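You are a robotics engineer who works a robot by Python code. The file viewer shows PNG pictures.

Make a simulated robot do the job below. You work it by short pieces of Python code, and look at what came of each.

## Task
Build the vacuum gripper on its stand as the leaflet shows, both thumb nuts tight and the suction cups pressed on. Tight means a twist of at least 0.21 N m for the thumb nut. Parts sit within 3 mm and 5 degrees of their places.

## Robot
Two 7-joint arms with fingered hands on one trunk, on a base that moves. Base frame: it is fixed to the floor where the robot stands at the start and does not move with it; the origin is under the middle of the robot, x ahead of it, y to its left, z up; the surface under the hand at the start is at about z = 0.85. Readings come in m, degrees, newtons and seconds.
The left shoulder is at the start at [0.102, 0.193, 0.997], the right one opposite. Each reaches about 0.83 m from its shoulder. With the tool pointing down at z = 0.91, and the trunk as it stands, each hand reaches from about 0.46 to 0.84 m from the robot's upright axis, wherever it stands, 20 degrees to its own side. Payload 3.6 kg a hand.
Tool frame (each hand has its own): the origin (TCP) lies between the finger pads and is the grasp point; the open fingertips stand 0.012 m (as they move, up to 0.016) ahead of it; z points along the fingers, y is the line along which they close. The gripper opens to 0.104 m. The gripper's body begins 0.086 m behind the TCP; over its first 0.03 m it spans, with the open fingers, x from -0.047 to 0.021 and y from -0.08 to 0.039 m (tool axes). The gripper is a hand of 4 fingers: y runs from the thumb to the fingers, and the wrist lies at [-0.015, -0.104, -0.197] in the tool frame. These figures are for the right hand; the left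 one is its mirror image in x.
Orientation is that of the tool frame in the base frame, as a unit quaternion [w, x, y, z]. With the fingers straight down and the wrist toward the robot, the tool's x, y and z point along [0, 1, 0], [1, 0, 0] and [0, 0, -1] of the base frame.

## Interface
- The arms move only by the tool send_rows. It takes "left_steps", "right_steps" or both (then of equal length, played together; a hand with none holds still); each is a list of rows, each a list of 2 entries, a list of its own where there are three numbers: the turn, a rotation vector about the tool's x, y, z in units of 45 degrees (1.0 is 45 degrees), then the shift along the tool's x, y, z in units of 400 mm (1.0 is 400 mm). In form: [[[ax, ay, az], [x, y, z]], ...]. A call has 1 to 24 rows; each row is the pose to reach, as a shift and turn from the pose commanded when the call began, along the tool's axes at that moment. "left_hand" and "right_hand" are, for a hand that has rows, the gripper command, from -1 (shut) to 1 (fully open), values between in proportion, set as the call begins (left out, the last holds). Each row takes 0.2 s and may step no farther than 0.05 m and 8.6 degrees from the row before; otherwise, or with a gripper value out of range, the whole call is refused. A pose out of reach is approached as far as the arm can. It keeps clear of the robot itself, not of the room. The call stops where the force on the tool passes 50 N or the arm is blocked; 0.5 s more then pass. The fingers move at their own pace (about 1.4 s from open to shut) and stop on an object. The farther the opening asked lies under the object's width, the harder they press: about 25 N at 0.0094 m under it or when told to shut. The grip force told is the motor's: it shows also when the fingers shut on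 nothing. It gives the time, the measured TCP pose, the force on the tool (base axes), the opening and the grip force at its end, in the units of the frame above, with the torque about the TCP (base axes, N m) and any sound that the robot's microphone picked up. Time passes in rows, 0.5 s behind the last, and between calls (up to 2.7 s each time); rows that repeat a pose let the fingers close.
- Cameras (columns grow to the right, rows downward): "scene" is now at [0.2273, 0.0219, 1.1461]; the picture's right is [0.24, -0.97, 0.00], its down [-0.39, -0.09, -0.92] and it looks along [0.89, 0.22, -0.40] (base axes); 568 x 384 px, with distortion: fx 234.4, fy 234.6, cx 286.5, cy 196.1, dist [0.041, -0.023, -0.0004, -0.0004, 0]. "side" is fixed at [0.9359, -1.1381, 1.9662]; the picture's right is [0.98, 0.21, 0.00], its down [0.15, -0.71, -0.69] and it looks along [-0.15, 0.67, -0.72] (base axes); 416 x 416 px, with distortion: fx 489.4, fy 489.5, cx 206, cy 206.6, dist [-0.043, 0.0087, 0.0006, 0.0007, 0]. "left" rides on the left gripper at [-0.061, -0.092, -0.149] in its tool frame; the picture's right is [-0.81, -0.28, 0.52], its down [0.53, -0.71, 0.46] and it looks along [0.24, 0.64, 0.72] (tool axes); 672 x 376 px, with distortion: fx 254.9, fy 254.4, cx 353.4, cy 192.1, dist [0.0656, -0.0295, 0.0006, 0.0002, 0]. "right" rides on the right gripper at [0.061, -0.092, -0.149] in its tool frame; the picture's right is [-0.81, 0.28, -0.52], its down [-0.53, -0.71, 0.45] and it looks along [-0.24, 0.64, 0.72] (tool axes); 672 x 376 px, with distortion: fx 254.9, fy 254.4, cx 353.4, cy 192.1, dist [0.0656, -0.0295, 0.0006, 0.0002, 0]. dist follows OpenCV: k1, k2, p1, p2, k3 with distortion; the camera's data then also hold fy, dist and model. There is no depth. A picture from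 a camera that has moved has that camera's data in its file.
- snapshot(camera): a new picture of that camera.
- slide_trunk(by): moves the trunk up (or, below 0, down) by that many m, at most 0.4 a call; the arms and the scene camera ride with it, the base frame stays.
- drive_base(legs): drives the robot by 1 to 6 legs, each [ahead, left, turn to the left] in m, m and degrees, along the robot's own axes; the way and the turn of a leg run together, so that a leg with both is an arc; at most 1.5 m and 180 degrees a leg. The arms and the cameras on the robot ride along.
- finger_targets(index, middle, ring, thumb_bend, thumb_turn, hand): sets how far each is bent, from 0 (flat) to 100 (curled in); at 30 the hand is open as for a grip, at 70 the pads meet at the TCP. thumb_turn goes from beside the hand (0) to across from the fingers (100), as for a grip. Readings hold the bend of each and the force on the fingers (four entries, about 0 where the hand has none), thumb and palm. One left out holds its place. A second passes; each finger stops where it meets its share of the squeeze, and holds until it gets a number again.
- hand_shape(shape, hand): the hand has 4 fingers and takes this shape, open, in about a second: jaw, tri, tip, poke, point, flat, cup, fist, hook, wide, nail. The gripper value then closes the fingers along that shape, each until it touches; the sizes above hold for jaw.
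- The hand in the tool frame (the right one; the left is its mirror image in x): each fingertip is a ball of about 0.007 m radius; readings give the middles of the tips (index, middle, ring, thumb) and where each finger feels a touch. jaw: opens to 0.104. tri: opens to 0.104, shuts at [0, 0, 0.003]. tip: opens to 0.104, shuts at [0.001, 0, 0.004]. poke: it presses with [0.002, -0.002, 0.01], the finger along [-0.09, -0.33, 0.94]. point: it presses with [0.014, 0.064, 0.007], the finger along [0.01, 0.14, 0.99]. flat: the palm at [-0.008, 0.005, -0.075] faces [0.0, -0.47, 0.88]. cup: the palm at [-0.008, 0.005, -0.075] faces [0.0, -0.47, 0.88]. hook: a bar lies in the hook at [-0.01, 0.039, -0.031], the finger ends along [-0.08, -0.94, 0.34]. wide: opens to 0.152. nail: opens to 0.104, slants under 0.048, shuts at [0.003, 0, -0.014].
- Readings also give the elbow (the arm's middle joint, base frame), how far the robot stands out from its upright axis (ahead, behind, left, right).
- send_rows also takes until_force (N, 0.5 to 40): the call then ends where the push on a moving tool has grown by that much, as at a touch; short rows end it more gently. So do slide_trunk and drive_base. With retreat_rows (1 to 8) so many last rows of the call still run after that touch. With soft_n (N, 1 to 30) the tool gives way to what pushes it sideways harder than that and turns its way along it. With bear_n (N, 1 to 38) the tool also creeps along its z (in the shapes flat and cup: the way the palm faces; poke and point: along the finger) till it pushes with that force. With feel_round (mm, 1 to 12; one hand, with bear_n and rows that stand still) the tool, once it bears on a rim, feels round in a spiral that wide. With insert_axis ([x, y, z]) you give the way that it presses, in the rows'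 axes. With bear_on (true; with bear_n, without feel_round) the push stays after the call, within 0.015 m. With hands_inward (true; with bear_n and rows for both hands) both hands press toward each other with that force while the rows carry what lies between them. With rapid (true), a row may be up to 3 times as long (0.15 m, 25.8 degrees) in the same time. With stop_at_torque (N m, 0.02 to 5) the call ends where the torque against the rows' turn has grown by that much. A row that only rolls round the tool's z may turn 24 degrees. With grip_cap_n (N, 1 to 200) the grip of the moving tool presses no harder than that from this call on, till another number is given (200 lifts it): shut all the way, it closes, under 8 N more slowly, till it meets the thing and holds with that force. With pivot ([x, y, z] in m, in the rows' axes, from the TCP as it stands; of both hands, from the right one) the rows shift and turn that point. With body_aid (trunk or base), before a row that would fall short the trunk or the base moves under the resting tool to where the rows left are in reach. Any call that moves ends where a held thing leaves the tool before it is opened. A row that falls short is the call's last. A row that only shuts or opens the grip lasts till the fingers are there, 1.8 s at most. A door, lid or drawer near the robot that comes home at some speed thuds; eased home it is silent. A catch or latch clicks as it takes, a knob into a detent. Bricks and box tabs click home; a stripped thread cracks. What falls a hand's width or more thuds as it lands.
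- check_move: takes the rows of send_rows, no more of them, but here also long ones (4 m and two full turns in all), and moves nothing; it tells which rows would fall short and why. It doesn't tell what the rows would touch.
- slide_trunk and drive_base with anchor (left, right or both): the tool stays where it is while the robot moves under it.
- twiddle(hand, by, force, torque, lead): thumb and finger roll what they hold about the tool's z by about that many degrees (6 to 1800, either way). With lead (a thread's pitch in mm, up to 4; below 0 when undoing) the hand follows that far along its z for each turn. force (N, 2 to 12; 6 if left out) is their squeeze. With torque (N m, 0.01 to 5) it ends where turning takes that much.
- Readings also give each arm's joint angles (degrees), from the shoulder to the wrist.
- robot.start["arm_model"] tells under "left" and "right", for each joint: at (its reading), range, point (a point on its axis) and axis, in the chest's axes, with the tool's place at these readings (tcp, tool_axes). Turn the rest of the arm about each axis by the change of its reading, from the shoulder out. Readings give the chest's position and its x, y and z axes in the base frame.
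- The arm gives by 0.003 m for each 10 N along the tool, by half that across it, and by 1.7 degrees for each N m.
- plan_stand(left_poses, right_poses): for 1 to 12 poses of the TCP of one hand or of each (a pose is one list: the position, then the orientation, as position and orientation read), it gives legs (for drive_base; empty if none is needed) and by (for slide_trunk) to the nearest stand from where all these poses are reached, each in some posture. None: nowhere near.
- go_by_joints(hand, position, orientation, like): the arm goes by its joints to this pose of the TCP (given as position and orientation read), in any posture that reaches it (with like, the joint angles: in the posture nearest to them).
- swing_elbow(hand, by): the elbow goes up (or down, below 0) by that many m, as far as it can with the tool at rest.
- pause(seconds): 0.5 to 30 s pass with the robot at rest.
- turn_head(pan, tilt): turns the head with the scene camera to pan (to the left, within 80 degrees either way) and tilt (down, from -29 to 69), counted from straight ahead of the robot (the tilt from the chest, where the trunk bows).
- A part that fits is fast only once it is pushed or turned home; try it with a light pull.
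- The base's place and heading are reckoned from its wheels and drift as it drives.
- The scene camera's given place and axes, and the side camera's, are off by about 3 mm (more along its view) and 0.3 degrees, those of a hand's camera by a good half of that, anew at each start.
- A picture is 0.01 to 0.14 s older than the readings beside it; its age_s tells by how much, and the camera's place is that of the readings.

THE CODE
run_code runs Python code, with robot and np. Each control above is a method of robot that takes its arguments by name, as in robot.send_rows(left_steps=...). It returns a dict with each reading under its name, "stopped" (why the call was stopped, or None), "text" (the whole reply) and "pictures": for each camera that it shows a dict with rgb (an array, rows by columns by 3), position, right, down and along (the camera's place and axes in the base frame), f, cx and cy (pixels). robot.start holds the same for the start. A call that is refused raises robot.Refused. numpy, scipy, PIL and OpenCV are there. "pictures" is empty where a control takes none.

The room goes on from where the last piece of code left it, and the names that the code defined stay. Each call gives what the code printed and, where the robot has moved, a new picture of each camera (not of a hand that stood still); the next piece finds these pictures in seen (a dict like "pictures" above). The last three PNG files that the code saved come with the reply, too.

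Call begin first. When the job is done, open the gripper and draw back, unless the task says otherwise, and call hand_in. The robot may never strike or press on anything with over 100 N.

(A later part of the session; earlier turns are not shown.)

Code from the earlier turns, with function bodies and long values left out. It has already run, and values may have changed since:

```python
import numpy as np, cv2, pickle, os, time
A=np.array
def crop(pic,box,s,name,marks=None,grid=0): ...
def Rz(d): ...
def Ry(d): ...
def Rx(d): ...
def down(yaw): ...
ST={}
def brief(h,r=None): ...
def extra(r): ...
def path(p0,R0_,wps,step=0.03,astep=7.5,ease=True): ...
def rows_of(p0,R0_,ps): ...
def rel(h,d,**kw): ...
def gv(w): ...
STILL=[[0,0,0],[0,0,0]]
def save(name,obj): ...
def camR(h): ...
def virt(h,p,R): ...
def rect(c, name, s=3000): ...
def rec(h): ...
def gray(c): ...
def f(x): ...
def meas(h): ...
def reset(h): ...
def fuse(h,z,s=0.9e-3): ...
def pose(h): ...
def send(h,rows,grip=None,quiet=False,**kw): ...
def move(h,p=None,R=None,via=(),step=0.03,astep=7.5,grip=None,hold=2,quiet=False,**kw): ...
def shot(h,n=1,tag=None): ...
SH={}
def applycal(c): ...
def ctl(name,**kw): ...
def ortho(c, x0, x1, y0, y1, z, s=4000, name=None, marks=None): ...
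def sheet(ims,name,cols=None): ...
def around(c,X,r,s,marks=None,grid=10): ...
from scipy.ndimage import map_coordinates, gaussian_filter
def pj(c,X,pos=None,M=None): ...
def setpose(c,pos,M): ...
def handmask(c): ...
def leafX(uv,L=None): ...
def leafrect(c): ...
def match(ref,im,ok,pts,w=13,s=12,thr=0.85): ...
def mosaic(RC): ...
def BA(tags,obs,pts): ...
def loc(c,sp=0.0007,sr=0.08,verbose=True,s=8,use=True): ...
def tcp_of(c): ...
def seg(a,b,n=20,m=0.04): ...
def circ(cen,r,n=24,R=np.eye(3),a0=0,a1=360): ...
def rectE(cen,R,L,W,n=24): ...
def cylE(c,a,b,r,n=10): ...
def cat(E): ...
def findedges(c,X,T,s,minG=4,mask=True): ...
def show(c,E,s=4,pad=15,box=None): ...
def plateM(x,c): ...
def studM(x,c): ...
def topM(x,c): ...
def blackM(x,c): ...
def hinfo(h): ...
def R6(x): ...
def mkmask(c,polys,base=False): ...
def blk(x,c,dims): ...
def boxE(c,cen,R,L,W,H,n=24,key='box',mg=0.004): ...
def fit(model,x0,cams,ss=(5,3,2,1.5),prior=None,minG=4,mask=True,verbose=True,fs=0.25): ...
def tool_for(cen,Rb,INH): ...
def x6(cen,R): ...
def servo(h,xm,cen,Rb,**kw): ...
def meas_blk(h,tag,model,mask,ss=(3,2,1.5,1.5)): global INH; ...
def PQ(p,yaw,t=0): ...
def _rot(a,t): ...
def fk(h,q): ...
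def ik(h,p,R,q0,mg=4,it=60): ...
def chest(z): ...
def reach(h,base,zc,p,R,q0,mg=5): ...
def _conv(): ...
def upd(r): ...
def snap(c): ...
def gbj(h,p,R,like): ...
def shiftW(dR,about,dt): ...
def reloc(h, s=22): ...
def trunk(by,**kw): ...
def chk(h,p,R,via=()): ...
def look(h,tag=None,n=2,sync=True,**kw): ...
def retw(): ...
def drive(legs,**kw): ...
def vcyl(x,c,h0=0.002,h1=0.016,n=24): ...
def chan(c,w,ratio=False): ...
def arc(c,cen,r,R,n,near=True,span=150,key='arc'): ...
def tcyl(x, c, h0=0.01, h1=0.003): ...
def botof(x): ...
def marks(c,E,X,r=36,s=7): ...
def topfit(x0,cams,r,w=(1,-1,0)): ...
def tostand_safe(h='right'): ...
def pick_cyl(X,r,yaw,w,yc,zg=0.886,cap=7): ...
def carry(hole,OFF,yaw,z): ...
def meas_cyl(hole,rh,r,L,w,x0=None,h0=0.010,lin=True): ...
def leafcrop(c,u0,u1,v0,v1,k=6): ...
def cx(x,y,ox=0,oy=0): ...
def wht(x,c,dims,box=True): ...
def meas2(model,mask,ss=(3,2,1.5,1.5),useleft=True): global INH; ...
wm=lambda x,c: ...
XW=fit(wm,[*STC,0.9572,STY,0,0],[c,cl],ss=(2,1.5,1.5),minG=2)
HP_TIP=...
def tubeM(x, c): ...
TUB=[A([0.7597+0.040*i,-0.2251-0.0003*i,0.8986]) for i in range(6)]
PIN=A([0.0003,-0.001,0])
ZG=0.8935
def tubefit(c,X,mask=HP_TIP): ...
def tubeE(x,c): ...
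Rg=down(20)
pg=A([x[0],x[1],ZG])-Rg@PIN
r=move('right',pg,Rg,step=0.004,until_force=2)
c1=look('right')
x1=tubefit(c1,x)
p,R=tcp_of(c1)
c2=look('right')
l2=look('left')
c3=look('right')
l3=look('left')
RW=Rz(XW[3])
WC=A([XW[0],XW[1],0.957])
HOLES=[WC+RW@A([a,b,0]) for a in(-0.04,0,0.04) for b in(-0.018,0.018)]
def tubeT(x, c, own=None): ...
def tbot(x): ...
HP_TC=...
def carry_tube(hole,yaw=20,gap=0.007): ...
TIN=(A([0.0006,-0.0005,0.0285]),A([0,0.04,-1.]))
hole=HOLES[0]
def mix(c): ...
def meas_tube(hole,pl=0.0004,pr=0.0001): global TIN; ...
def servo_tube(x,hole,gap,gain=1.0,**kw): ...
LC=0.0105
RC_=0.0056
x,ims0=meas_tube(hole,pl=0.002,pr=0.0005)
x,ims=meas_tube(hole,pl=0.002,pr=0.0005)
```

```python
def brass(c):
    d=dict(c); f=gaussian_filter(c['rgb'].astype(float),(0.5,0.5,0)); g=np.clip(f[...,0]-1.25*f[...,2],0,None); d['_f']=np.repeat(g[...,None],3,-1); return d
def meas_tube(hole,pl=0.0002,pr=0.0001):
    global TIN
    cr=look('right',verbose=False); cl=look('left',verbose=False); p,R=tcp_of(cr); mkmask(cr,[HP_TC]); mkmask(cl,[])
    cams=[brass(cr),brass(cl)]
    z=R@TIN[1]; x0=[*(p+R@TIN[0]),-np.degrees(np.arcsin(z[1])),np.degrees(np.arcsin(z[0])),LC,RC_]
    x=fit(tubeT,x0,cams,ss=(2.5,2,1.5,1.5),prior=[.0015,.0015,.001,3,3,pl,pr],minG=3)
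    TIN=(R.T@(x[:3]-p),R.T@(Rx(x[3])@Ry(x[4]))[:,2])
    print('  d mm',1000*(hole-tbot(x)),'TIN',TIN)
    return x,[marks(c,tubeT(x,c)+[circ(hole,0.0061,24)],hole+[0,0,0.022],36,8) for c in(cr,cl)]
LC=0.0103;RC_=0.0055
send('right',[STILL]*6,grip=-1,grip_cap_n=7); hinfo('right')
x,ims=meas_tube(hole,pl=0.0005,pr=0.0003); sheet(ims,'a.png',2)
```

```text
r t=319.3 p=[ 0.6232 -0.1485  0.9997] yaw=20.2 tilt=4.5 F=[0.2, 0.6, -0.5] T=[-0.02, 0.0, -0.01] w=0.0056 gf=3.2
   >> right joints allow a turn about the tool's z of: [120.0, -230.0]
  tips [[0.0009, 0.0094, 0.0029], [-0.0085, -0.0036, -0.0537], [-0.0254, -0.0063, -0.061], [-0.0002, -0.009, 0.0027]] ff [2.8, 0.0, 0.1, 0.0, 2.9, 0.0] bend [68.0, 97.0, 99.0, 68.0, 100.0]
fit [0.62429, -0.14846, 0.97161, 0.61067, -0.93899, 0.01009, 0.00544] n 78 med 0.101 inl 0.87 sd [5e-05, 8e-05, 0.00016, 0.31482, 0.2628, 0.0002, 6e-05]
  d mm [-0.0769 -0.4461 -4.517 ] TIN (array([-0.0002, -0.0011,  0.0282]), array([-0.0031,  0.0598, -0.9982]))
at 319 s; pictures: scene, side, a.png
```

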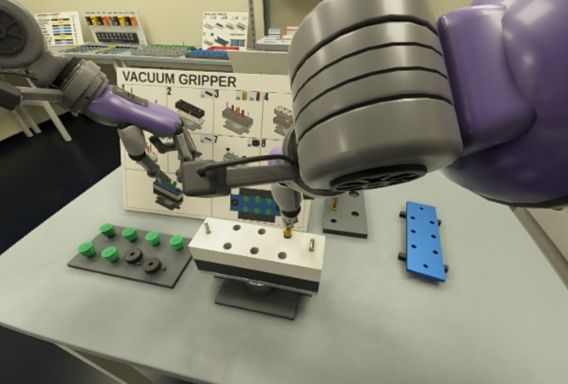

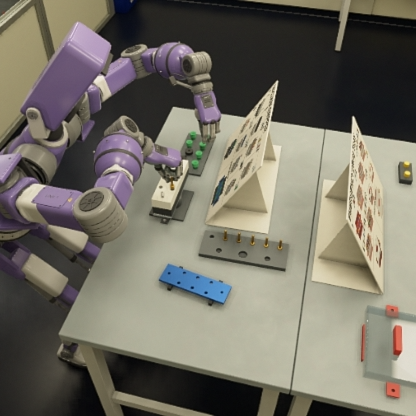

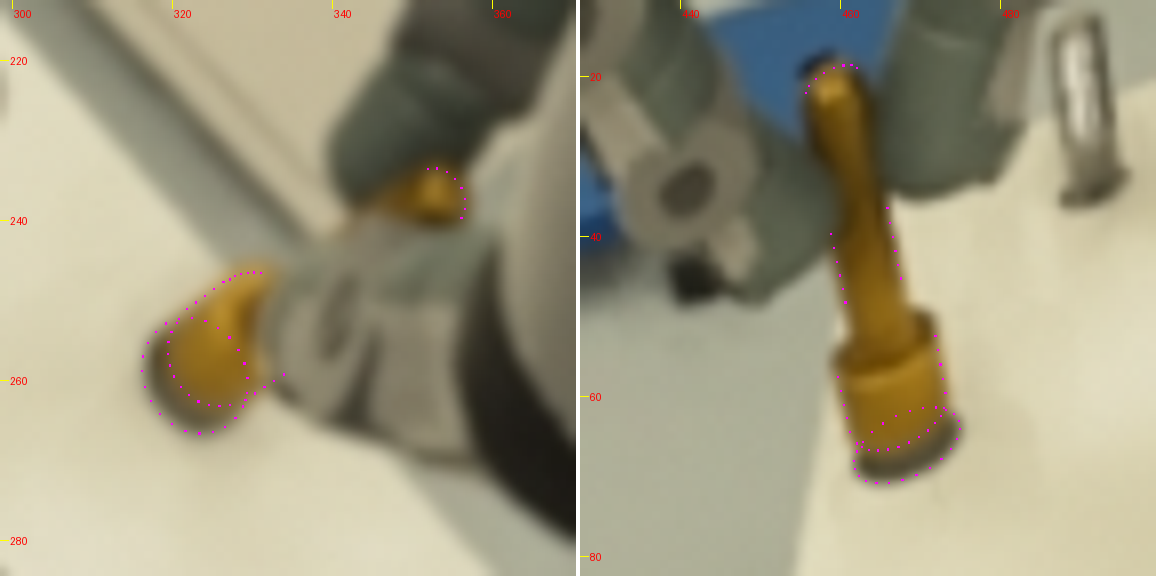

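```python
rel('right',[-0.0001,-0.0003,0],quiet=True)
r=rel('right',[0,0,-0.011],step=0.0007,until_force=2)
cr=look('right',verbose=False); cl=look('left',verbose=False); p,R=tcp_of(cr); z=R@TIN[1]; xe=[*(p+R@TIN[0]),-np.degrees(np.arcsin(z[1])),np.degrees(np.arcsin(z[0])),LC,RC_]; print(tbot(xe))
sheet([marks(c,tubeT(xe,c),hole+[0,0,0.018],36,8) for c in(cr,cl)],'a.png')
```

```text
r t=323.8 p=[ 0.6231 -0.1489  0.9888] yaw=20.2 tilt=4.5 F=[-1.5, -0.5, 0.4] T=[-0.01, -0.02, -0.01] w=0.005 gf=3.2
   >> right joints allow a turn about the tool's z of: [120.0, -240.0]
[ 0.6244 -0.1485  0.951 ]
at 324 s; pictures: scene, right, side, a.png
```

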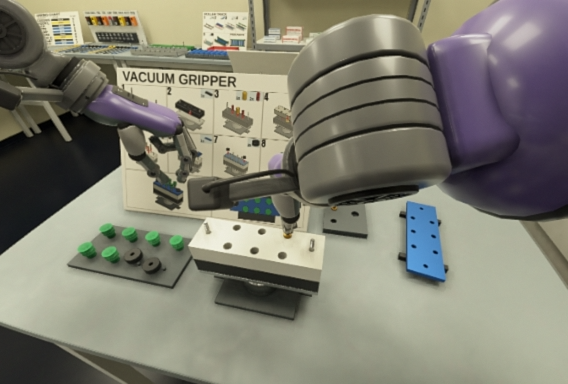

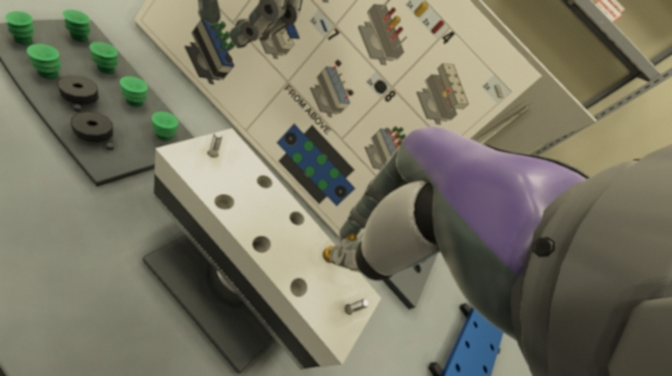

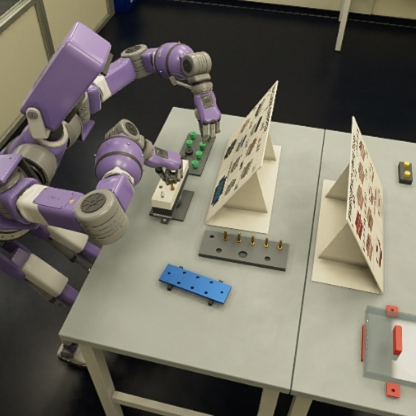

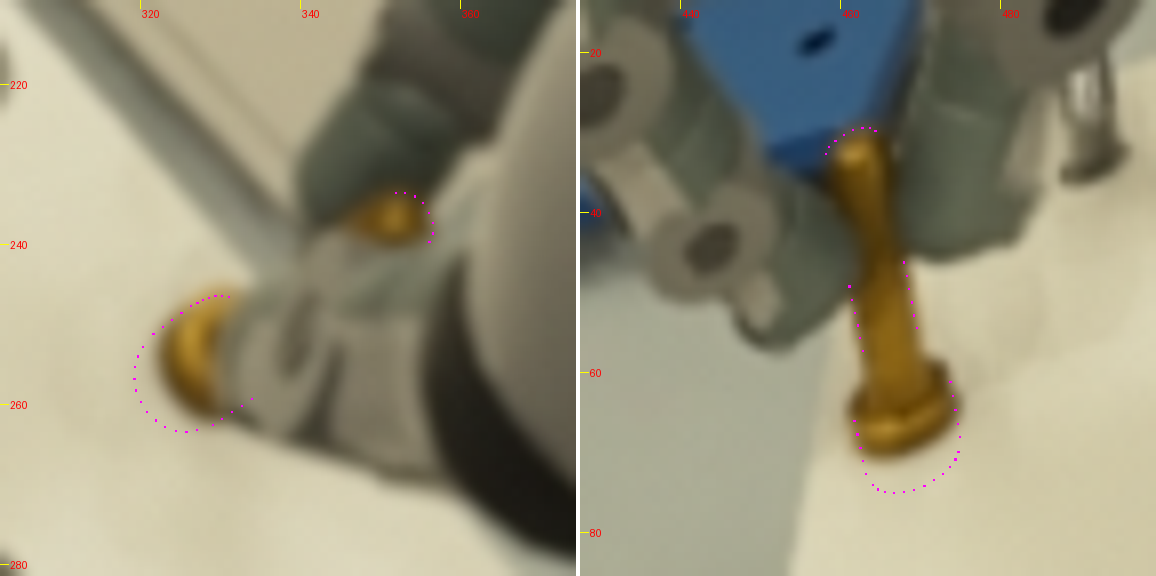

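```python
r=rel('right',[0,0,-0.014],step=0.0007,until_force=2)
cl=look('left',verbose=False); ims=[marks(cl,[circ(hole,0.0061)],hole+[0,0,0.018],36,8)]
send('right',[STILL]*6,grip=gv(0.018)); rel('right',[0,0,0.035],step=0.004)
def meas_stand_tube(hole,zt,cams):
    def M(x,c):
        top=A(x[:3]); base=A([hole[0]+x[3],hole[1]+x[4],0.957]); z=(top-base)/np.linalg.norm(top-base)
        return [arc(c,top,0.0027,np.eye(3),8,False,170)]+cylE(c,top-0.003*z,base+0.005*z,0.003,8)
    x=fit(M,[hole[0],hole[1],zt,0,0],[brass(c) for c in cams],ss=(3,2,1.5,1.5),prior=[.002,.002,.004,.0005,.0005],minG=3)
    return x,[marks(c,M(x,c),hole+[0,0,0.015],30,8) for c in cams]
cr=look('right',verbose=False); cl=look('left',verbose=False); mkmask(cr,[HP_TIP]);mkmask(cl,[])
x,i2=meas_stand_tube(hole,0.985,[cr,cl]); sheet(ims+i2,'a.png')
```

```text
r t=326.4 p=[ 0.624  -0.1484  0.9838] yaw=20.2 tilt=4.5 F=[0.5, 0.6, -0.1] T=[0.0, -0.01, -0.01] w=0.005 gf=3.4 STOP:stopped in row 11 (right hand): the force on the tool changed by as much as was asked; the commanded pose now lies on the row's line, as far along as the tool got
   >> right joints allow a turn about the tool's z of: [120.0, -240.0] | stopped in row 11 (right hand): the force on the tool changed by as much as was asked; the commanded pose now lies on the row's line, as far along as the tool got
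r t=328.6 p=[ 0.624  -0.1484  0.9838] yaw=20.2 tilt=4.5 F=[-0.1, 0.5, 0.5] T=[0.01, 0.0, -0.02] w=0.0179 gf=0.0
   >> right joints allow a turn about the tool's z of: [120.0, -240.0]
r t=330.9 p=[ 0.6237 -0.1478  1.0185] yaw=20.2 tilt=4.5 F=[-0.3, -0.6, 0.6] T=[0.01, 0.0, -0.01] w=0.0179 gf=0.0
   >> right joints allow a turn about the tool's z of: [120.0, -230.0]
fit [0.625, -0.14869, 0.9892, 0.00029, -0.00011] n 44 med 0.108 inl 0.98 sd [0.00012, 0.00013, 0.00018, 0.00014, 0.0002]
at 331 s; pictures: scene, right, side, a.png
```

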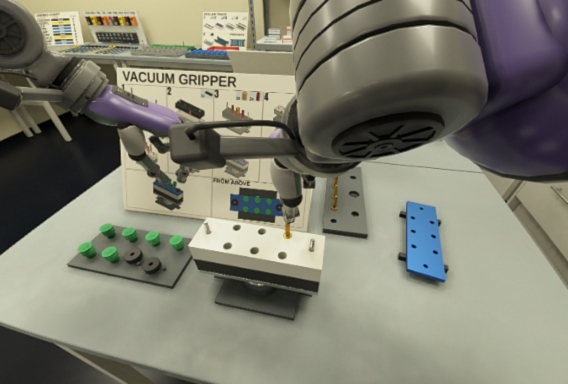

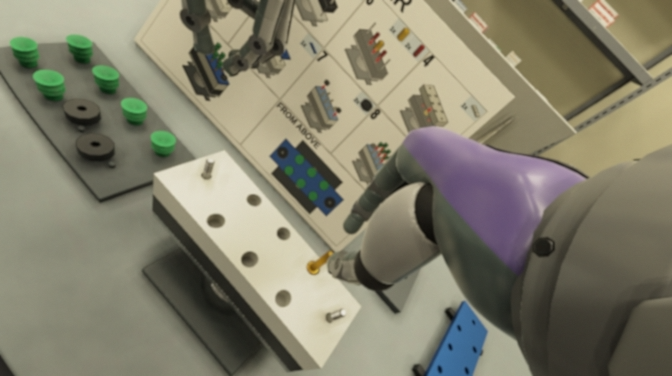

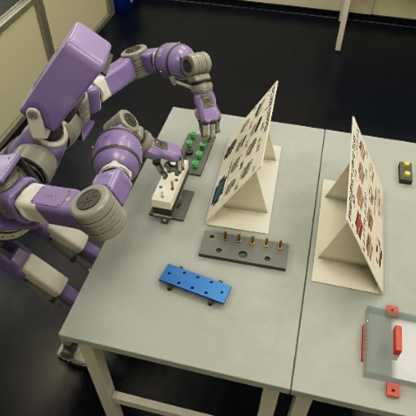

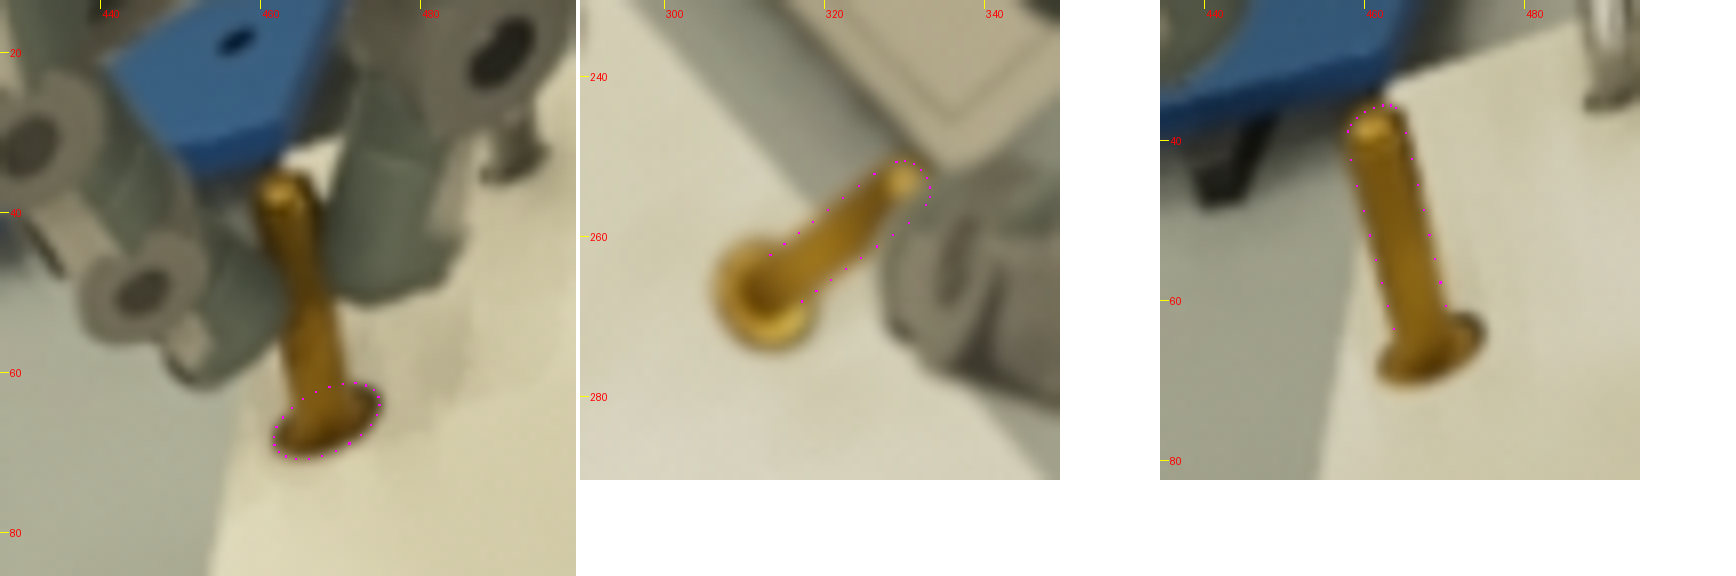

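```python
PIN=A([0.0005,0.0003,0])
def pick_tube(i,yaw):
    global TIN
    p,R=pose('right'); Rg=down(yaw); X=TUB[i]
    via=[([p[0],p[1],1.035],R),([0.68,-0.25,1.03],down(max(yaw,25))),([min(X[0]-0.02,0.78),-0.26,0.97],Rg),([X[0]-0.01,X[1]-0.015,0.935],Rg)]
    assert chk('right',X+[0,0,0.026],Rg,via=via)
    r=move('right',X+[0,0,0.026],Rg,via=via,grip=gv(0.022),quiet=True); assert not r['stopped']
    c=look('right',verbose=False); x=tubefit(c,X); assert np.linalg.norm(x-X)<0.003 and fit.q[2]>0.7
    pg=A([x[0],x[1],ZG])-Rg@PIN
    move('right',pg+[0,0,0.02],Rg,step=0.005,quiet=True)
    r=move('right',pg,Rg,step=0.004,until_force=2.5,quiet=True); assert not r['stopped']
    for k in range(3):
        c1=look('right',verbose=False); x1=tubefit(c1,x); p,R=tcp_of(c1); o=R.T@(x1-p); print('in hand before',o)
        e=o-PIN; e[2]=0
        if np.linalg.norm(e)<0.0006 or np.linalg.norm(e)>0.003: break
        rel('right',R@e,quiet=True)
    send('right',[STILL]*10,grip=-1,grip_cap_n=6); hinfo('right')
    rel('right',[0,0,0.025],step=0.002)
    c3=look('right',verbose=False); TIN=(o+[0,0,0.0334],A([0,0.02,-1.]))
    return [marks(c1,tubeE(x1,c1),x1-[0,0,0.015],36,8),marks(c3,tubeE(x1+[0,0,0.025],c3),x1+[0,0,0.01],36,8)]
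def carry_tube(hole,yaw=20,gap=0.008):
    p,R=pose('right'); Rt=down(yaw); pt=hole+[0,0,gap+LC]-Rt@TIN[0]; y0=np.degrees(np.arctan2(R[1,1],R[0,1]))
    via=[([p[0]-0.015,p[1]-0.015,0.95],R),([min(p[0]-0.03,0.76),-0.26,0.98],down(max(y0,25))),([0.68,-0.24,1.045],Rt),([pt[0],pt[1],1.045],Rt)]
    assert chk('right',pt,Rt,via=via); r=move('right',pt,Rt,via=via,step=0.02,quiet=True); assert not r['stopped']
def align_tube(hole):
    x,ims=meas_tube(hole)
    assert fit.q[2]>0.7 and np.linalg.norm((hole-tbot(x))[:2])<0.005
    for k in range(3):
        servo_tube(x,hole,0.005,0.7 if k==0 else 0.4)
        x,ims=meas_tube(hole)
        if np.linalg.norm((hole-tbot(x))[:2])<0.0006 and np.hypot(x[3],x[4])<2: break
    return x,ims
def insert_tube(x,hole):
    d=hole-tbot(x); assert np.linalg.norm(d[:2])<0.0009 and fit.q[2]>0.7
    rel('right',[0.7*d[0],0.7*d[1],0],quiet=True); z0=pose('right')[0][2]
    r=rel('right',[0,0,d[2]-0.014],step=0.0007,until_force=2)
    cr=look('right',verbose=False); cl=look('left',verbose=False); p,R=tcp_of(cr); z=R@TIN[1]; xe=[*(p+R@TIN[0]),-np.degrees(np.arcsin(z[1])),np.degrees(np.arcsin(z[0])),LC,RC_]; print('bottom if no slip',tbot(xe))
    ims=[marks(cl,tubeT(xe,cl),hole+[0,0,0.018],36,8)]
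    # confirm by the left picture that the stem stands where expected
    xs,_=meas_stand_tube(hole,0.9895,[mkmask(cl,[])])
    if tbot(xe)[2]<0.9495 and fit.q[2]>0.6 and abs(xs[2]-0.9895)<0.0035:
        send('right',[STILL]*6,grip=gv(0.018),quiet=True); rel('right',[0,0,0.038],step=0.004,quiet=True)
        cr=look('right',verbose=False); cl=look('left',verbose=False); mkmask(cr,[HP_TIP]);mkmask(cl,[])
        xs,i2=meas_stand_tube(hole,0.989,[cr,cl]); ims+=i2; print('RELEASED')
    else: print('NOT RELEASED')
    return ims
LC=0.0101;RC_=0.00545
hole=HOLES[1]
i0=pick_tube(1,20); carry_tube(hole); x,ims=align_tube(hole); sheet(i0+ims,'a.png',2)
```

```text
every row is in reach
fit [0.79968, -0.22516, 0.89846] n 53 med 0.164 inl 0.91 sd [0.00018, 7e-05, 0.00033]
fit [0.79978, -0.22503, 0.89829] n 43 med 0.173 inl 0.88 sd [0.00022, 8e-05, 0.00032]
in hand before [ 0.0003  0.0005 -0.0053]
r t=339.9 p=[ 0.7994 -0.2255  0.893 ] yaw=20.3 tilt=0.1 F=[0.3, 0.3, 0.4] T=[0.02, 0.0, 0.03] w=0.0 gf=2.5
   >> right joints allow a turn about the tool's z of: [130.0, -100.0]
  tips [[0.0017, 0.0099, 0.0052], [-0.0076, -0.0027, -0.0542], [-0.025, -0.0063, -0.0624], [0.0003, -0.0079, 0.0024]] ff [3.4, 0.1, 0.0, 0.1, 3.3, 0.0] bend [66.0, 98.0, 100.0, 70.0, 100.0]
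r t=343.0 p=[ 0.7994 -0.2255  0.918 ] yaw=20.3 tilt=0.1 F=[0.2, -0.5, 0.7] T=[0.04, 0.01, 0.02] w=0.0 gf=2.8
   >> right joints allow a turn about the tool's z of: [120.0, -100.0]
every row is in reach
fit [0.5874, -0.14824, 0.97504, -1.62427, 2.77007, 0.01014, 0.00545] n 72 med 0.164 inl 0.86 sd [5e-05, 9e-05, 0.00015, 0.3678, 0.22663, 0.00014, 5e-05]
  d mm [ 1.4864  0.9532 -7.9166] TIN (array([-0.    , -0.0006,  0.0288]), array([ 0.0074,  0.0594, -0.9982]))
fit [0.58829, -0.14692, 0.97193, -0.62909, 1.32246, 0.01014, 0.00547] n 78 med 0.097 inl 0.88 sd [4e-05, 8e-05, 0.00013, 0.30919, 0.20994, 0.00013, 5e-05]
  d mm [ 0.3391 -0.541  -4.7927] TIN (array([-0.0002, -0.0005,  0.0291]), array([ 0.0101,  0.0634, -0.998 ]))
fit [0.58905, -0.14796, 0.97191, -0.64058, 0.71707, 0.01015, 0.00545] n 76 med 0.145 inl 0.91 sd [5e-05, 0.0001, 0.00014, 0.35375, 0.23017, 0.00014, 5e-05]
  d mm [-0.5312  0.4977 -4.7605] TIN (array([-0.0001, -0.0006,  0.0289]), array([ 0.0125,  0.0627, -0.998 ]))
fit [0.58853, -0.14795, 0.97206, -0.58015, 0.33469, 0.01015, 0.00545] n 75 med 0.176 inl 0.92 sd [6e-05, 0.0001, 0.00015, 0.42817, 0.2694, 0.00014, 5e-05]
  d mm [-0.0716  0.4791 -4.9057] TIN (array([ 0.    , -0.0006,  0.029 ]), array([ 0.0123,  0.0635, -0.9979]))
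at 350 s; pictures: scene, right, side, a.png
```

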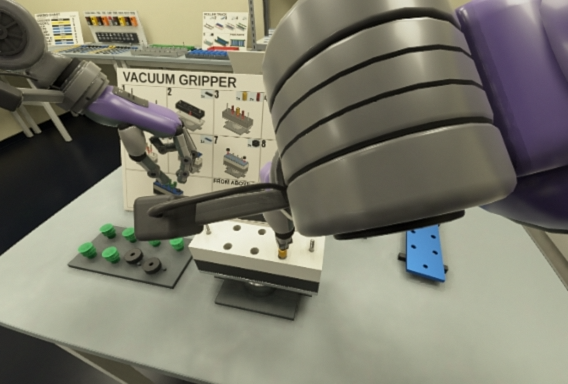

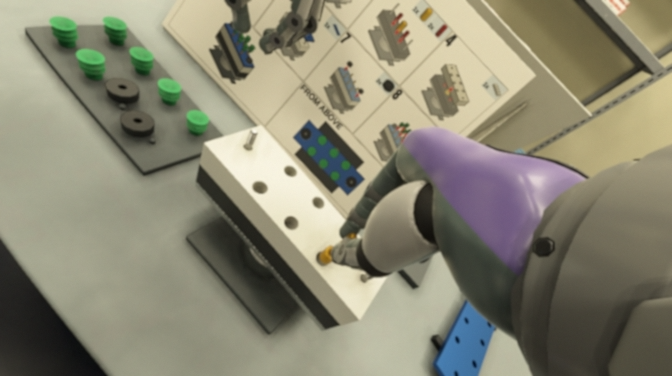

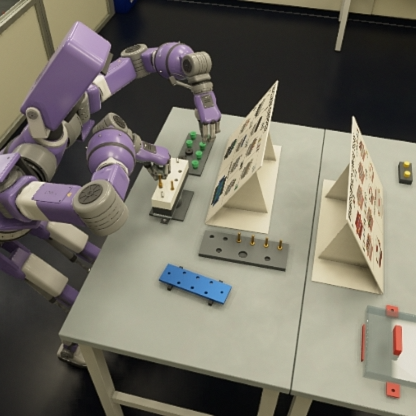

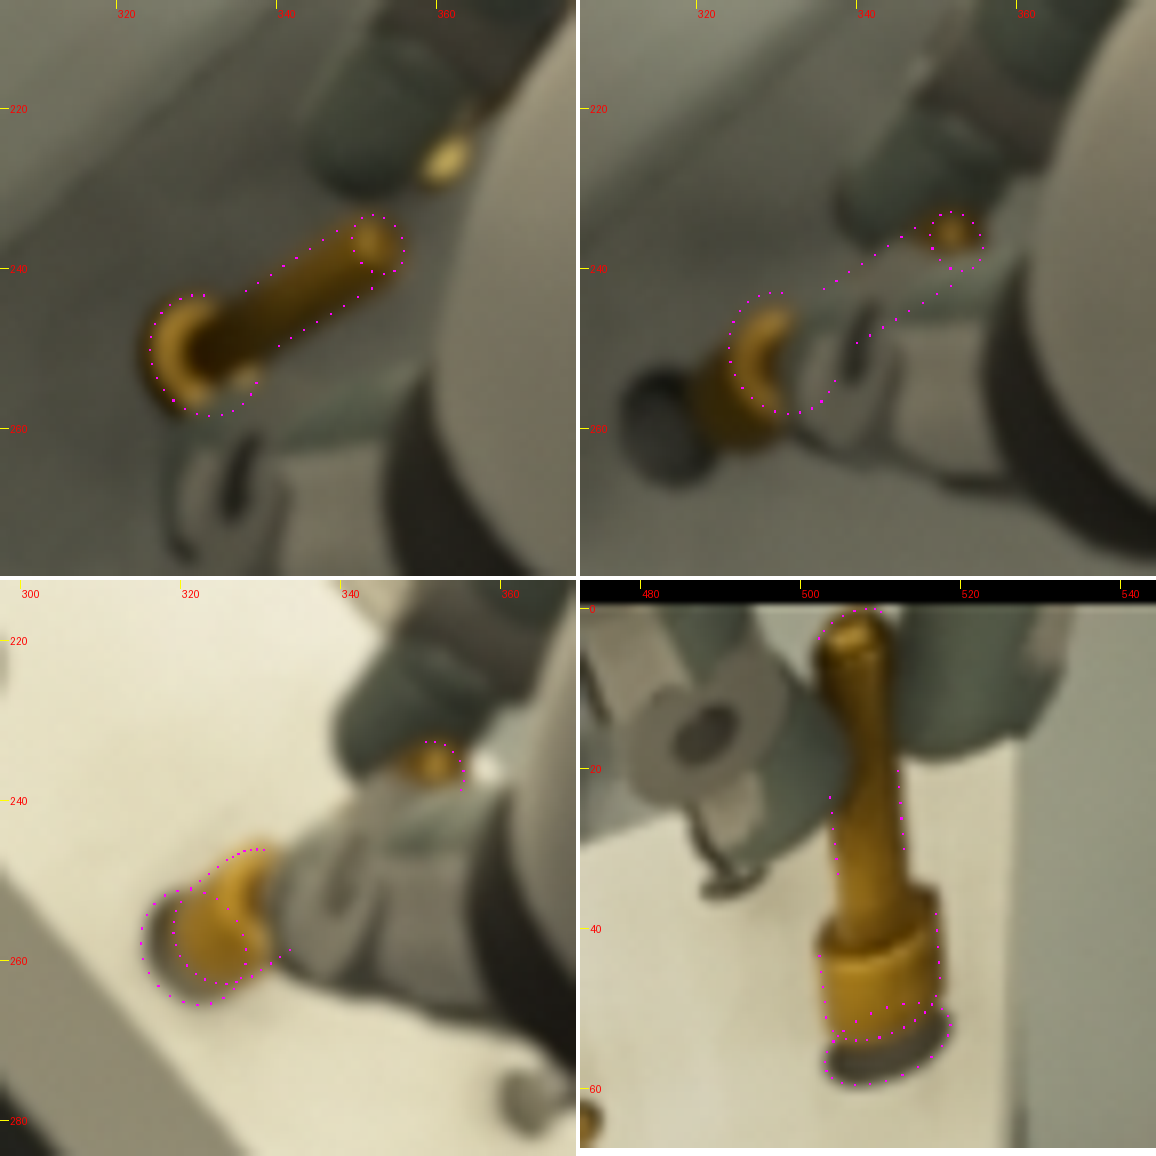

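```python
ims1=insert_tube(x,hole); sheet(ims1,'b.png')
assert ST['right_grip_width']>0.012
hole=HOLES[2]
i0=pick_tube(2,25); carry_tube(hole); x,ims=align_tube(hole); sheet(i0+ims,'a.png',2)
```

```text
r t=357.5 p=[ 0.5877 -0.1484  0.9835] yaw=19.8 tilt=3.0 F=[-0.4, 0.2, 0.9] T=[0.02, -0.01, -0.04] w=0.0014 gf=4.1 STOP:stopped in row 5 (right hand): the force on the tool changed by as much as was asked; the commanded pose now lies on the row's line, as far along as the tool got
   >> right joints allow a turn about the tool's z of: [110.0, -250.0] | stopped in row 5 (right hand): the force on the tool changed by as much as was asked; the commanded pose now lies on the row's line, as far along as the tool got
bottom if no slip [ 0.5884 -0.1475  0.9444]
fit [0.58863, -0.14776, 0.98852, 4e-05, 1e-05] n 25 med 0.193 inl 0.92 sd [0.00016, 0.00157, 0.00106, 0.00017, 0.00042]
fit [0.58852, -0.14773, 0.98886, -4e-05, -0.0001] n 47 med 0.146 inl 0.96 sd [0.0001, 0.00014, 0.00015, 0.00015, 0.00028]
RELEASED
every row is in reach
fit [0.83959, -0.22552, 0.89846] n 42 med 0.107 inl 0.93 sd [0.00019, 6e-05, 0.00033]
fit [0.83956, -0.22516, 0.89826] n 41 med 0.168 inl 0.9 sd [0.00021, 7e-05, 0.00032]
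in hand before [ 0.0015  0.0007 -0.0044]
fit [0.83946, -0.22518, 0.89828] n 38 med 0.136 inl 0.95 sd [0.00022, 6e-05, 0.00033]
in hand before [ 0.0006  0.0004 -0.0044]
r t=372.0 p=[ 0.8394 -0.2259  0.8939] yaw=25.1 tilt=0.2 F=[1.2, -0.5, 0.9] T=[0.03, 0.04, -0.01] w=0.0001 gf=6.5
   >> right joints allow a turn about the tool's z of: [110.0, -70.0]
  tips [[0.0005, 0.0073, 0.0056], [-0.0086, -0.0026, -0.0589], [-0.0245, -0.0053, -0.0664], [0.0004, -0.0095, 0.0033]] ff [7.2, 0.1, 0.0, 0.1, 6.6, 0.0] bend [67.0, 100.0, 100.0, 70.0, 100.0]
r t=375.1 p=[ 0.8394 -0.2259  0.9188] yaw=25.2 tilt=0.2 F=[0.3, 0.4, -0.2] T=[0.0, 0.0, 0.01] w=0.0001 gf=6.3
   >> right joints allow a turn about the tool's z of: [110.0, -70.0]
every row is in reach
fit [0.62405, -0.11089, 0.97433, -0.16616, 1.101, 0.01001, 0.00542] n 77 med 0.186 inl 0.88 sd [7e-05, 0.0001, 0.00016, 0.36253, 0.26642, 0.00015, 5e-05]
  d mm [ 1.874   2.0972 -7.3205] TIN (array([-0.0004, -0.0015,  0.029 ]), array([-0.0027,  0.0231, -0.9998]))
fit [0.62587, -0.10877, 0.97177, 0.17044, -0.43754, 0.01002, 0.00543] n 76 med 0.141 inl 0.92 sd [6e-05, 9e-05, 0.00015, 0.28797, 0.24815, 0.00014, 5e-05]
  d mm [-0.2201 -0.081  -4.7549] TIN (array([-0.0002, -0.0013,  0.0291]), array([-0.0006,  0.0102, -0.9999]))
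at 381 s; pictures: scene, right, side, b.png, a.png
```

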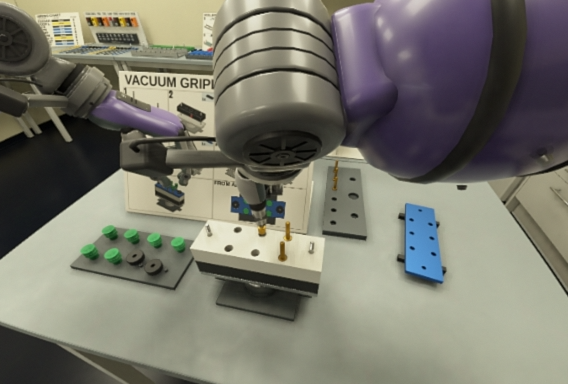

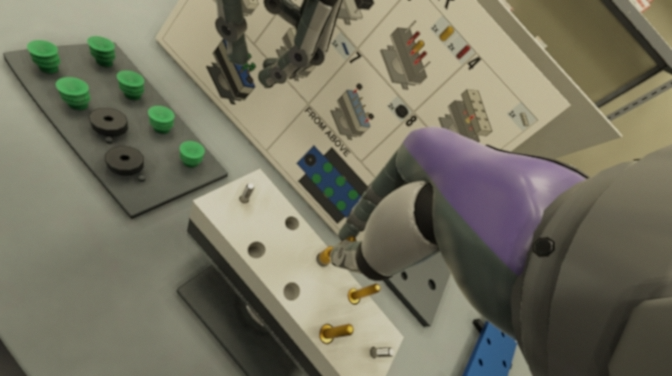

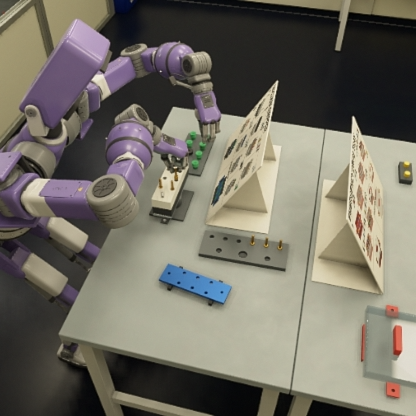

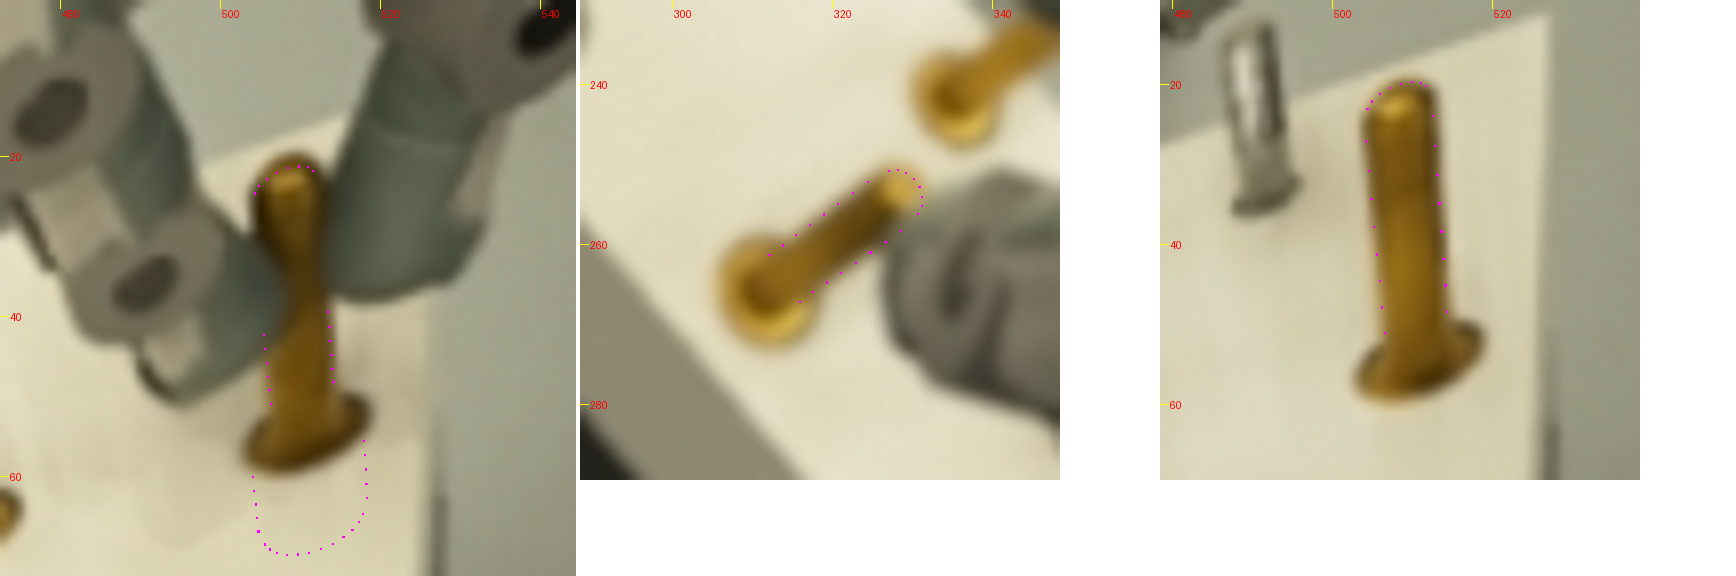

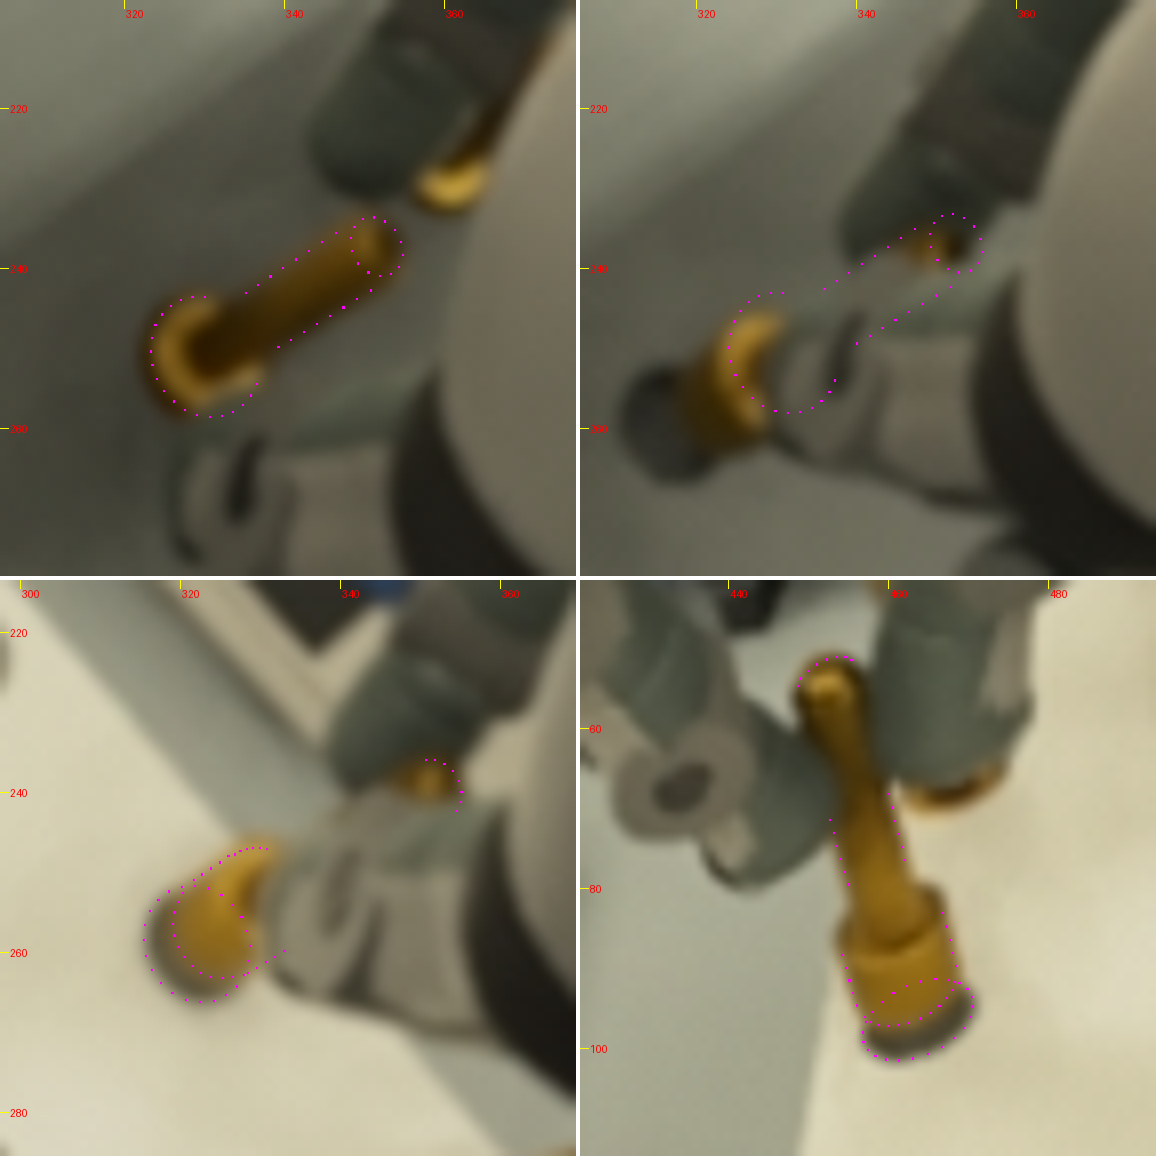

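```python
ims1=insert_tube(x,hole)
assert ST['right_grip_width']>0.012
hole=HOLES[3]
i0=pick_tube(3,30); carry_tube(hole); x,ims=align_tube(hole); sheet([i.resize((i.width*2//3,i.height*2//3)) for i in ims1+i0+ims],'a.png',4)
```

```text
r t=388.7 p=[ 0.6265 -0.1082  0.9823] yaw=19.9 tilt=1.0 F=[-0.1, -0.1, 3.8] T=[0.02, 0.01, -0.02] w=0.0 gf=5.3
   >> right joints allow a turn about the tool's z of: [120.0, -220.0]
bottom if no slip [ 0.6261 -0.1086  0.9441]
fit [0.62655, -0.10887, 0.98898, 0.00021, 7e-05] n 24 med 0.134 inl 0.79 sd [0.00039, 0.00151, 0.0012, 0.00019, 0.0004]
fit [0.62619, -0.10931, 0.98879, 8e-05, -0.00033] n 45 med 0.118 inl 0.96 sd [0.00014, 0.00014, 0.00018, 0.00015, 0.00023]
RELEASED
every row is in reach
fit [0.87926, -0.22585, 0.89852] n 43 med 0.106 inl 0.81 sd [0.00018, 6e-05, 0.00033]
fit [0.8791, -0.22624, 0.89829] n 43 med 0.209 inl 0.88 sd [0.00022, 7e-05, 0.00033]
in hand before [ 0.0005  0.0001 -0.0047]
r t=403.0 p=[ 0.8793 -0.2265  0.8936] yaw=30.1 tilt=0.1 F=[0.3, -0.9, 0.8] T=[-0.01, 0.02, -0.01] w=0.0046 gf=6.2
   >> right joints allow a turn about the tool's z of: [90.0, -50.0]
  tips [[0.0014, 0.0087, 0.0039], [-0.0076, -0.003, -0.0583], [-0.0248, -0.0052, -0.0649], [0.0006, -0.0084, 0.0031]] ff [5.1, 0.1, 0.0, 0.1, 4.8, 0.0] bend [68.0, 100.0, 100.0, 69.0, 100.0]
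r t=406.1 p=[ 0.8793 -0.2266  0.9186] yaw=30.1 tilt=0.1 F=[0.5, 0.1, -0.5] T=[0.03, 0.0, -0.02] w=0.0042 gf=5.6
   >> right joints allow a turn about the tool's z of: [90.0, -50.0]
every row is in reach
fit [0.59003, -0.10871, 0.9767, -2.09919, 4.24085, 0.01001, 0.00545] n 78 med 0.158 inl 0.87 sd [6e-05, 9e-05, 0.00015, 0.25654, 0.21932, 0.00014, 5e-05]
  d mm [ 0.4564  1.4761 -9.7199] TIN (array([ 0.0004, -0.0014,  0.0291]), array([ 0.0131,  0.0796, -0.9967]))
fit [0.58946, -0.10747, 0.97186, -0.45674, 1.63433, 0.01011, 0.00548] n 80 med 0.203 inl 0.85 sd [5e-05, 8e-05, 0.00014, 0.24778, 0.26929, 0.00014, 4e-05]
  d mm [ 0.5801 -0.0494 -4.7596] TIN (array([ 0.0005, -0.0016,  0.0294]), array([ 0.0091,  0.0866, -0.9963]))
at 413 s; pictures: scene, right, side, a.png
```

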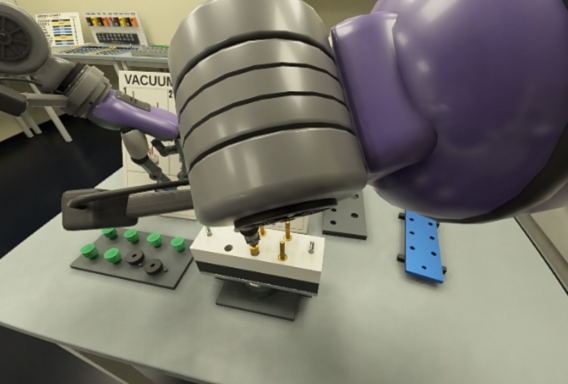

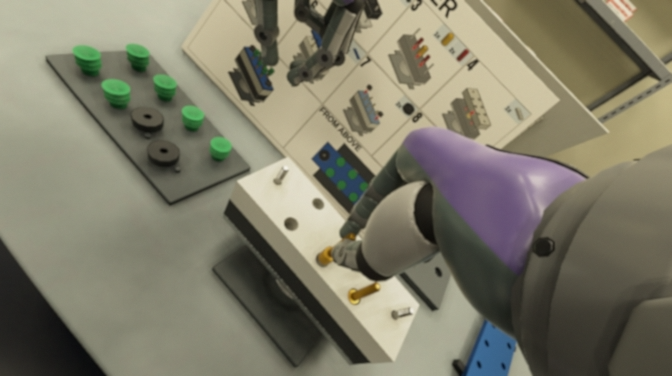

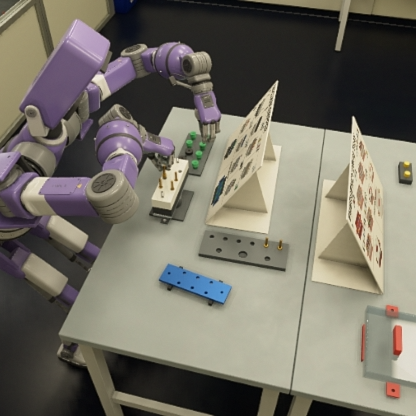

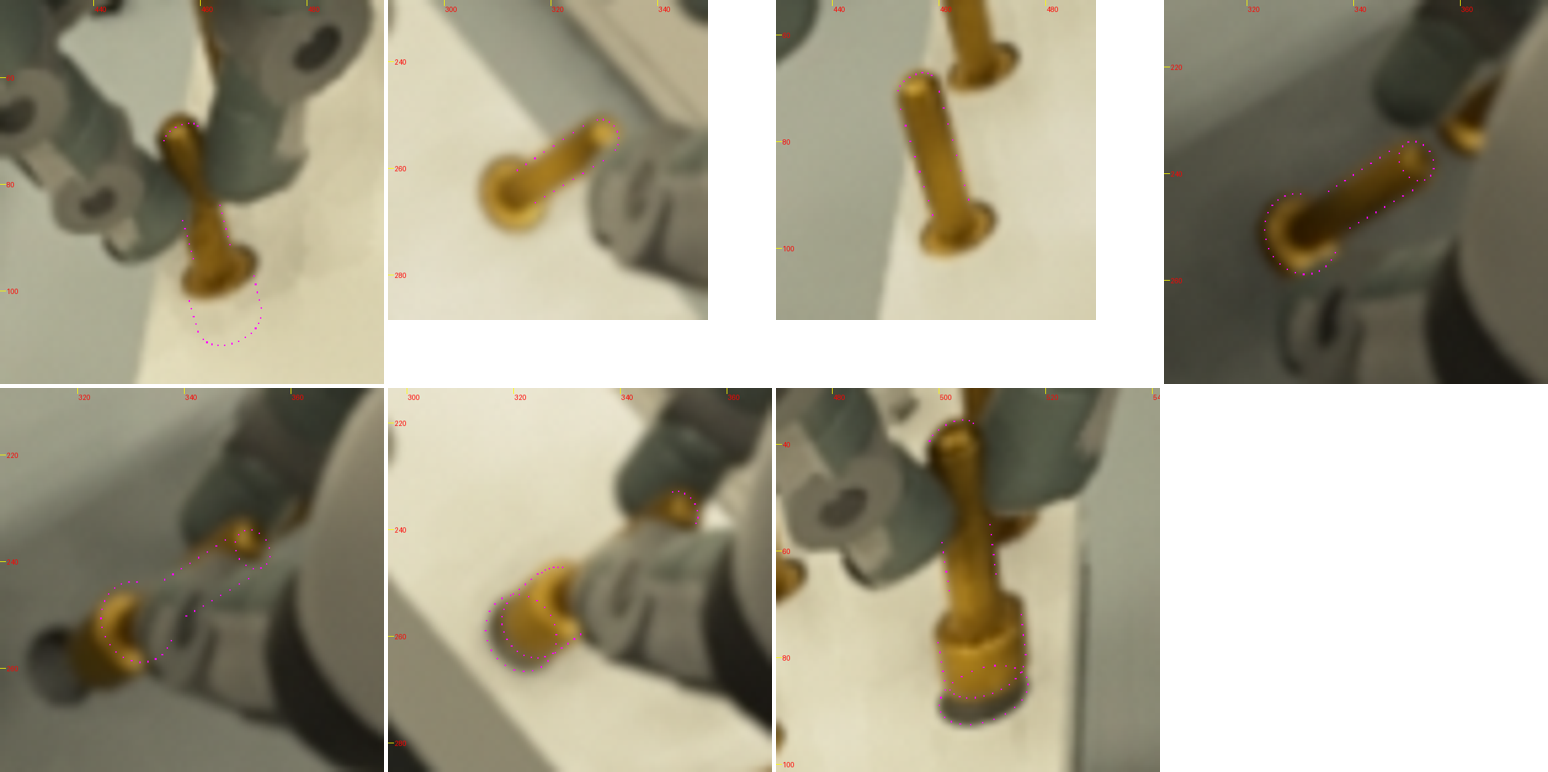

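```python
ims1=insert_tube(x,hole)
assert ST['right_grip_width']>0.012
hole=HOLES[4]
i0=pick_tube(4,35); 
sd_=snap('side'); sc_=snap('scene')
carry_tube(hole); x,ims=align_tube(hole); sheet([i.resize((i.width*2//3,i.height*2//3)) for i in ims1+i0+ims]+[crop(sd_,(170,150,300,280),3,None)],'a.png',4)
```

```text
r t=420.0 p=[ 0.5895 -0.1074  0.9841] yaw=20.0 tilt=3.2 F=[-0.2, -0.4, 1.4] T=[0.0, 0.01, -0.01] w=0.0033 gf=6.1 STOP:stopped in row 3 (right hand): the force on the tool changed by as much as was asked; the commanded pose now lies on the row's line, as far along as the tool got
   >> right joints allow a turn about the tool's z of: [110.0, -240.0] | stopped in row 3 (right hand): the force on the tool changed by as much as was asked; the commanded pose now lies on the row's line, as far along as the tool got
bottom if no slip [ 0.5898 -0.1072  0.9452]
fit [0.59113, -0.10759, 0.98813, 0.00048, 7e-05] n 25 med 0.206 inl 0.8 sd [0.00018, 0.00153, 0.00122, 0.00017, 0.00042]
fit [0.59017, -0.10779, 0.98867, 5e-05, -0.00012] n 44 med 0.192 inl 0.93 sd [0.00013, 0.00015, 0.0002, 0.00017, 0.00027]
RELEASED
every row is in reach
fit [0.91959, -0.22621, 0.89843] n 53 med 0.163 inl 0.92 sd [0.00019, 5e-05, 0.00033]
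fit [0.91905, -0.22668, 0.89828] n 45 med 0.224 inl 0.84 sd [0.00022, 6e-05, 0.00032]
in hand before [ 0.0005 -0.0012 -0.005 ]
fit [0.91866, -0.22692, 0.8982] n 44 med 0.168 inl 0.89 sd [0.00022, 6e-05, 0.00032]
in hand before [ 0.001  -0.     -0.0049]
r t=435.3 p=[ 0.9194 -0.2274  0.8934] yaw=35.3 tilt=0.2 F=[0.1, -0.1, 0.8] T=[0.06, 0.0, -0.03] w=0.0016 gf=5.9
   >> right joints allow a turn about the tool's z of: [80.0, -20.0]
  tips [[0.0009, 0.0072, 0.0049], [-0.0092, -0.0024, -0.0577], [-0.0251, -0.0053, -0.0651], [0.0002, -0.0105, 0.0033]] ff [6.0, 0.0, 0.0, 0.1, 5.4, 0.0] bend [68.0, 100.0, 100.0, 67.0, 100.0]
r t=438.4 p=[ 0.9195 -0.2273  0.9184] yaw=35.3 tilt=0.2 F=[0.7, 0.4, -0.2] T=[0.01, 0.03, 0.02] w=0.001 gf=6.2
   >> right joints allow a turn about the tool's z of: [80.0, -20.0]
every row is in reach
fit [0.62353, -0.06925, 0.97347, -1.58739, 1.88888, 0.01009, 0.00547] n 53 med 0.126 inl 0.83 sd [0.00016, 9e-05, 0.00019, 0.29238, 0.3034, 0.00015, 6e-05]
  d mm [ 3.8892  0.6933 -6.3883] TIN (array([ 0.0013, -0.0034,  0.0293]), array([ 0.0117,  0.0418, -0.999 ]))
fit [0.62708, -0.06865, 0.97239, -0.26514, -0.21094, 0.01011, 0.00545] n 80 med 0.153 inl 0.88 sd [7e-05, 0.00011, 0.0002, 0.37119, 0.24904, 0.00015, 5e-05]
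  d mm [-0.0365 -0.1408 -5.2837] TIN (array([ 0.0013, -0.0031,  0.0288]), array([ 0.0128,  0.0243, -0.9996]))
at 446 s; pictures: scene, right, side, a.png
```

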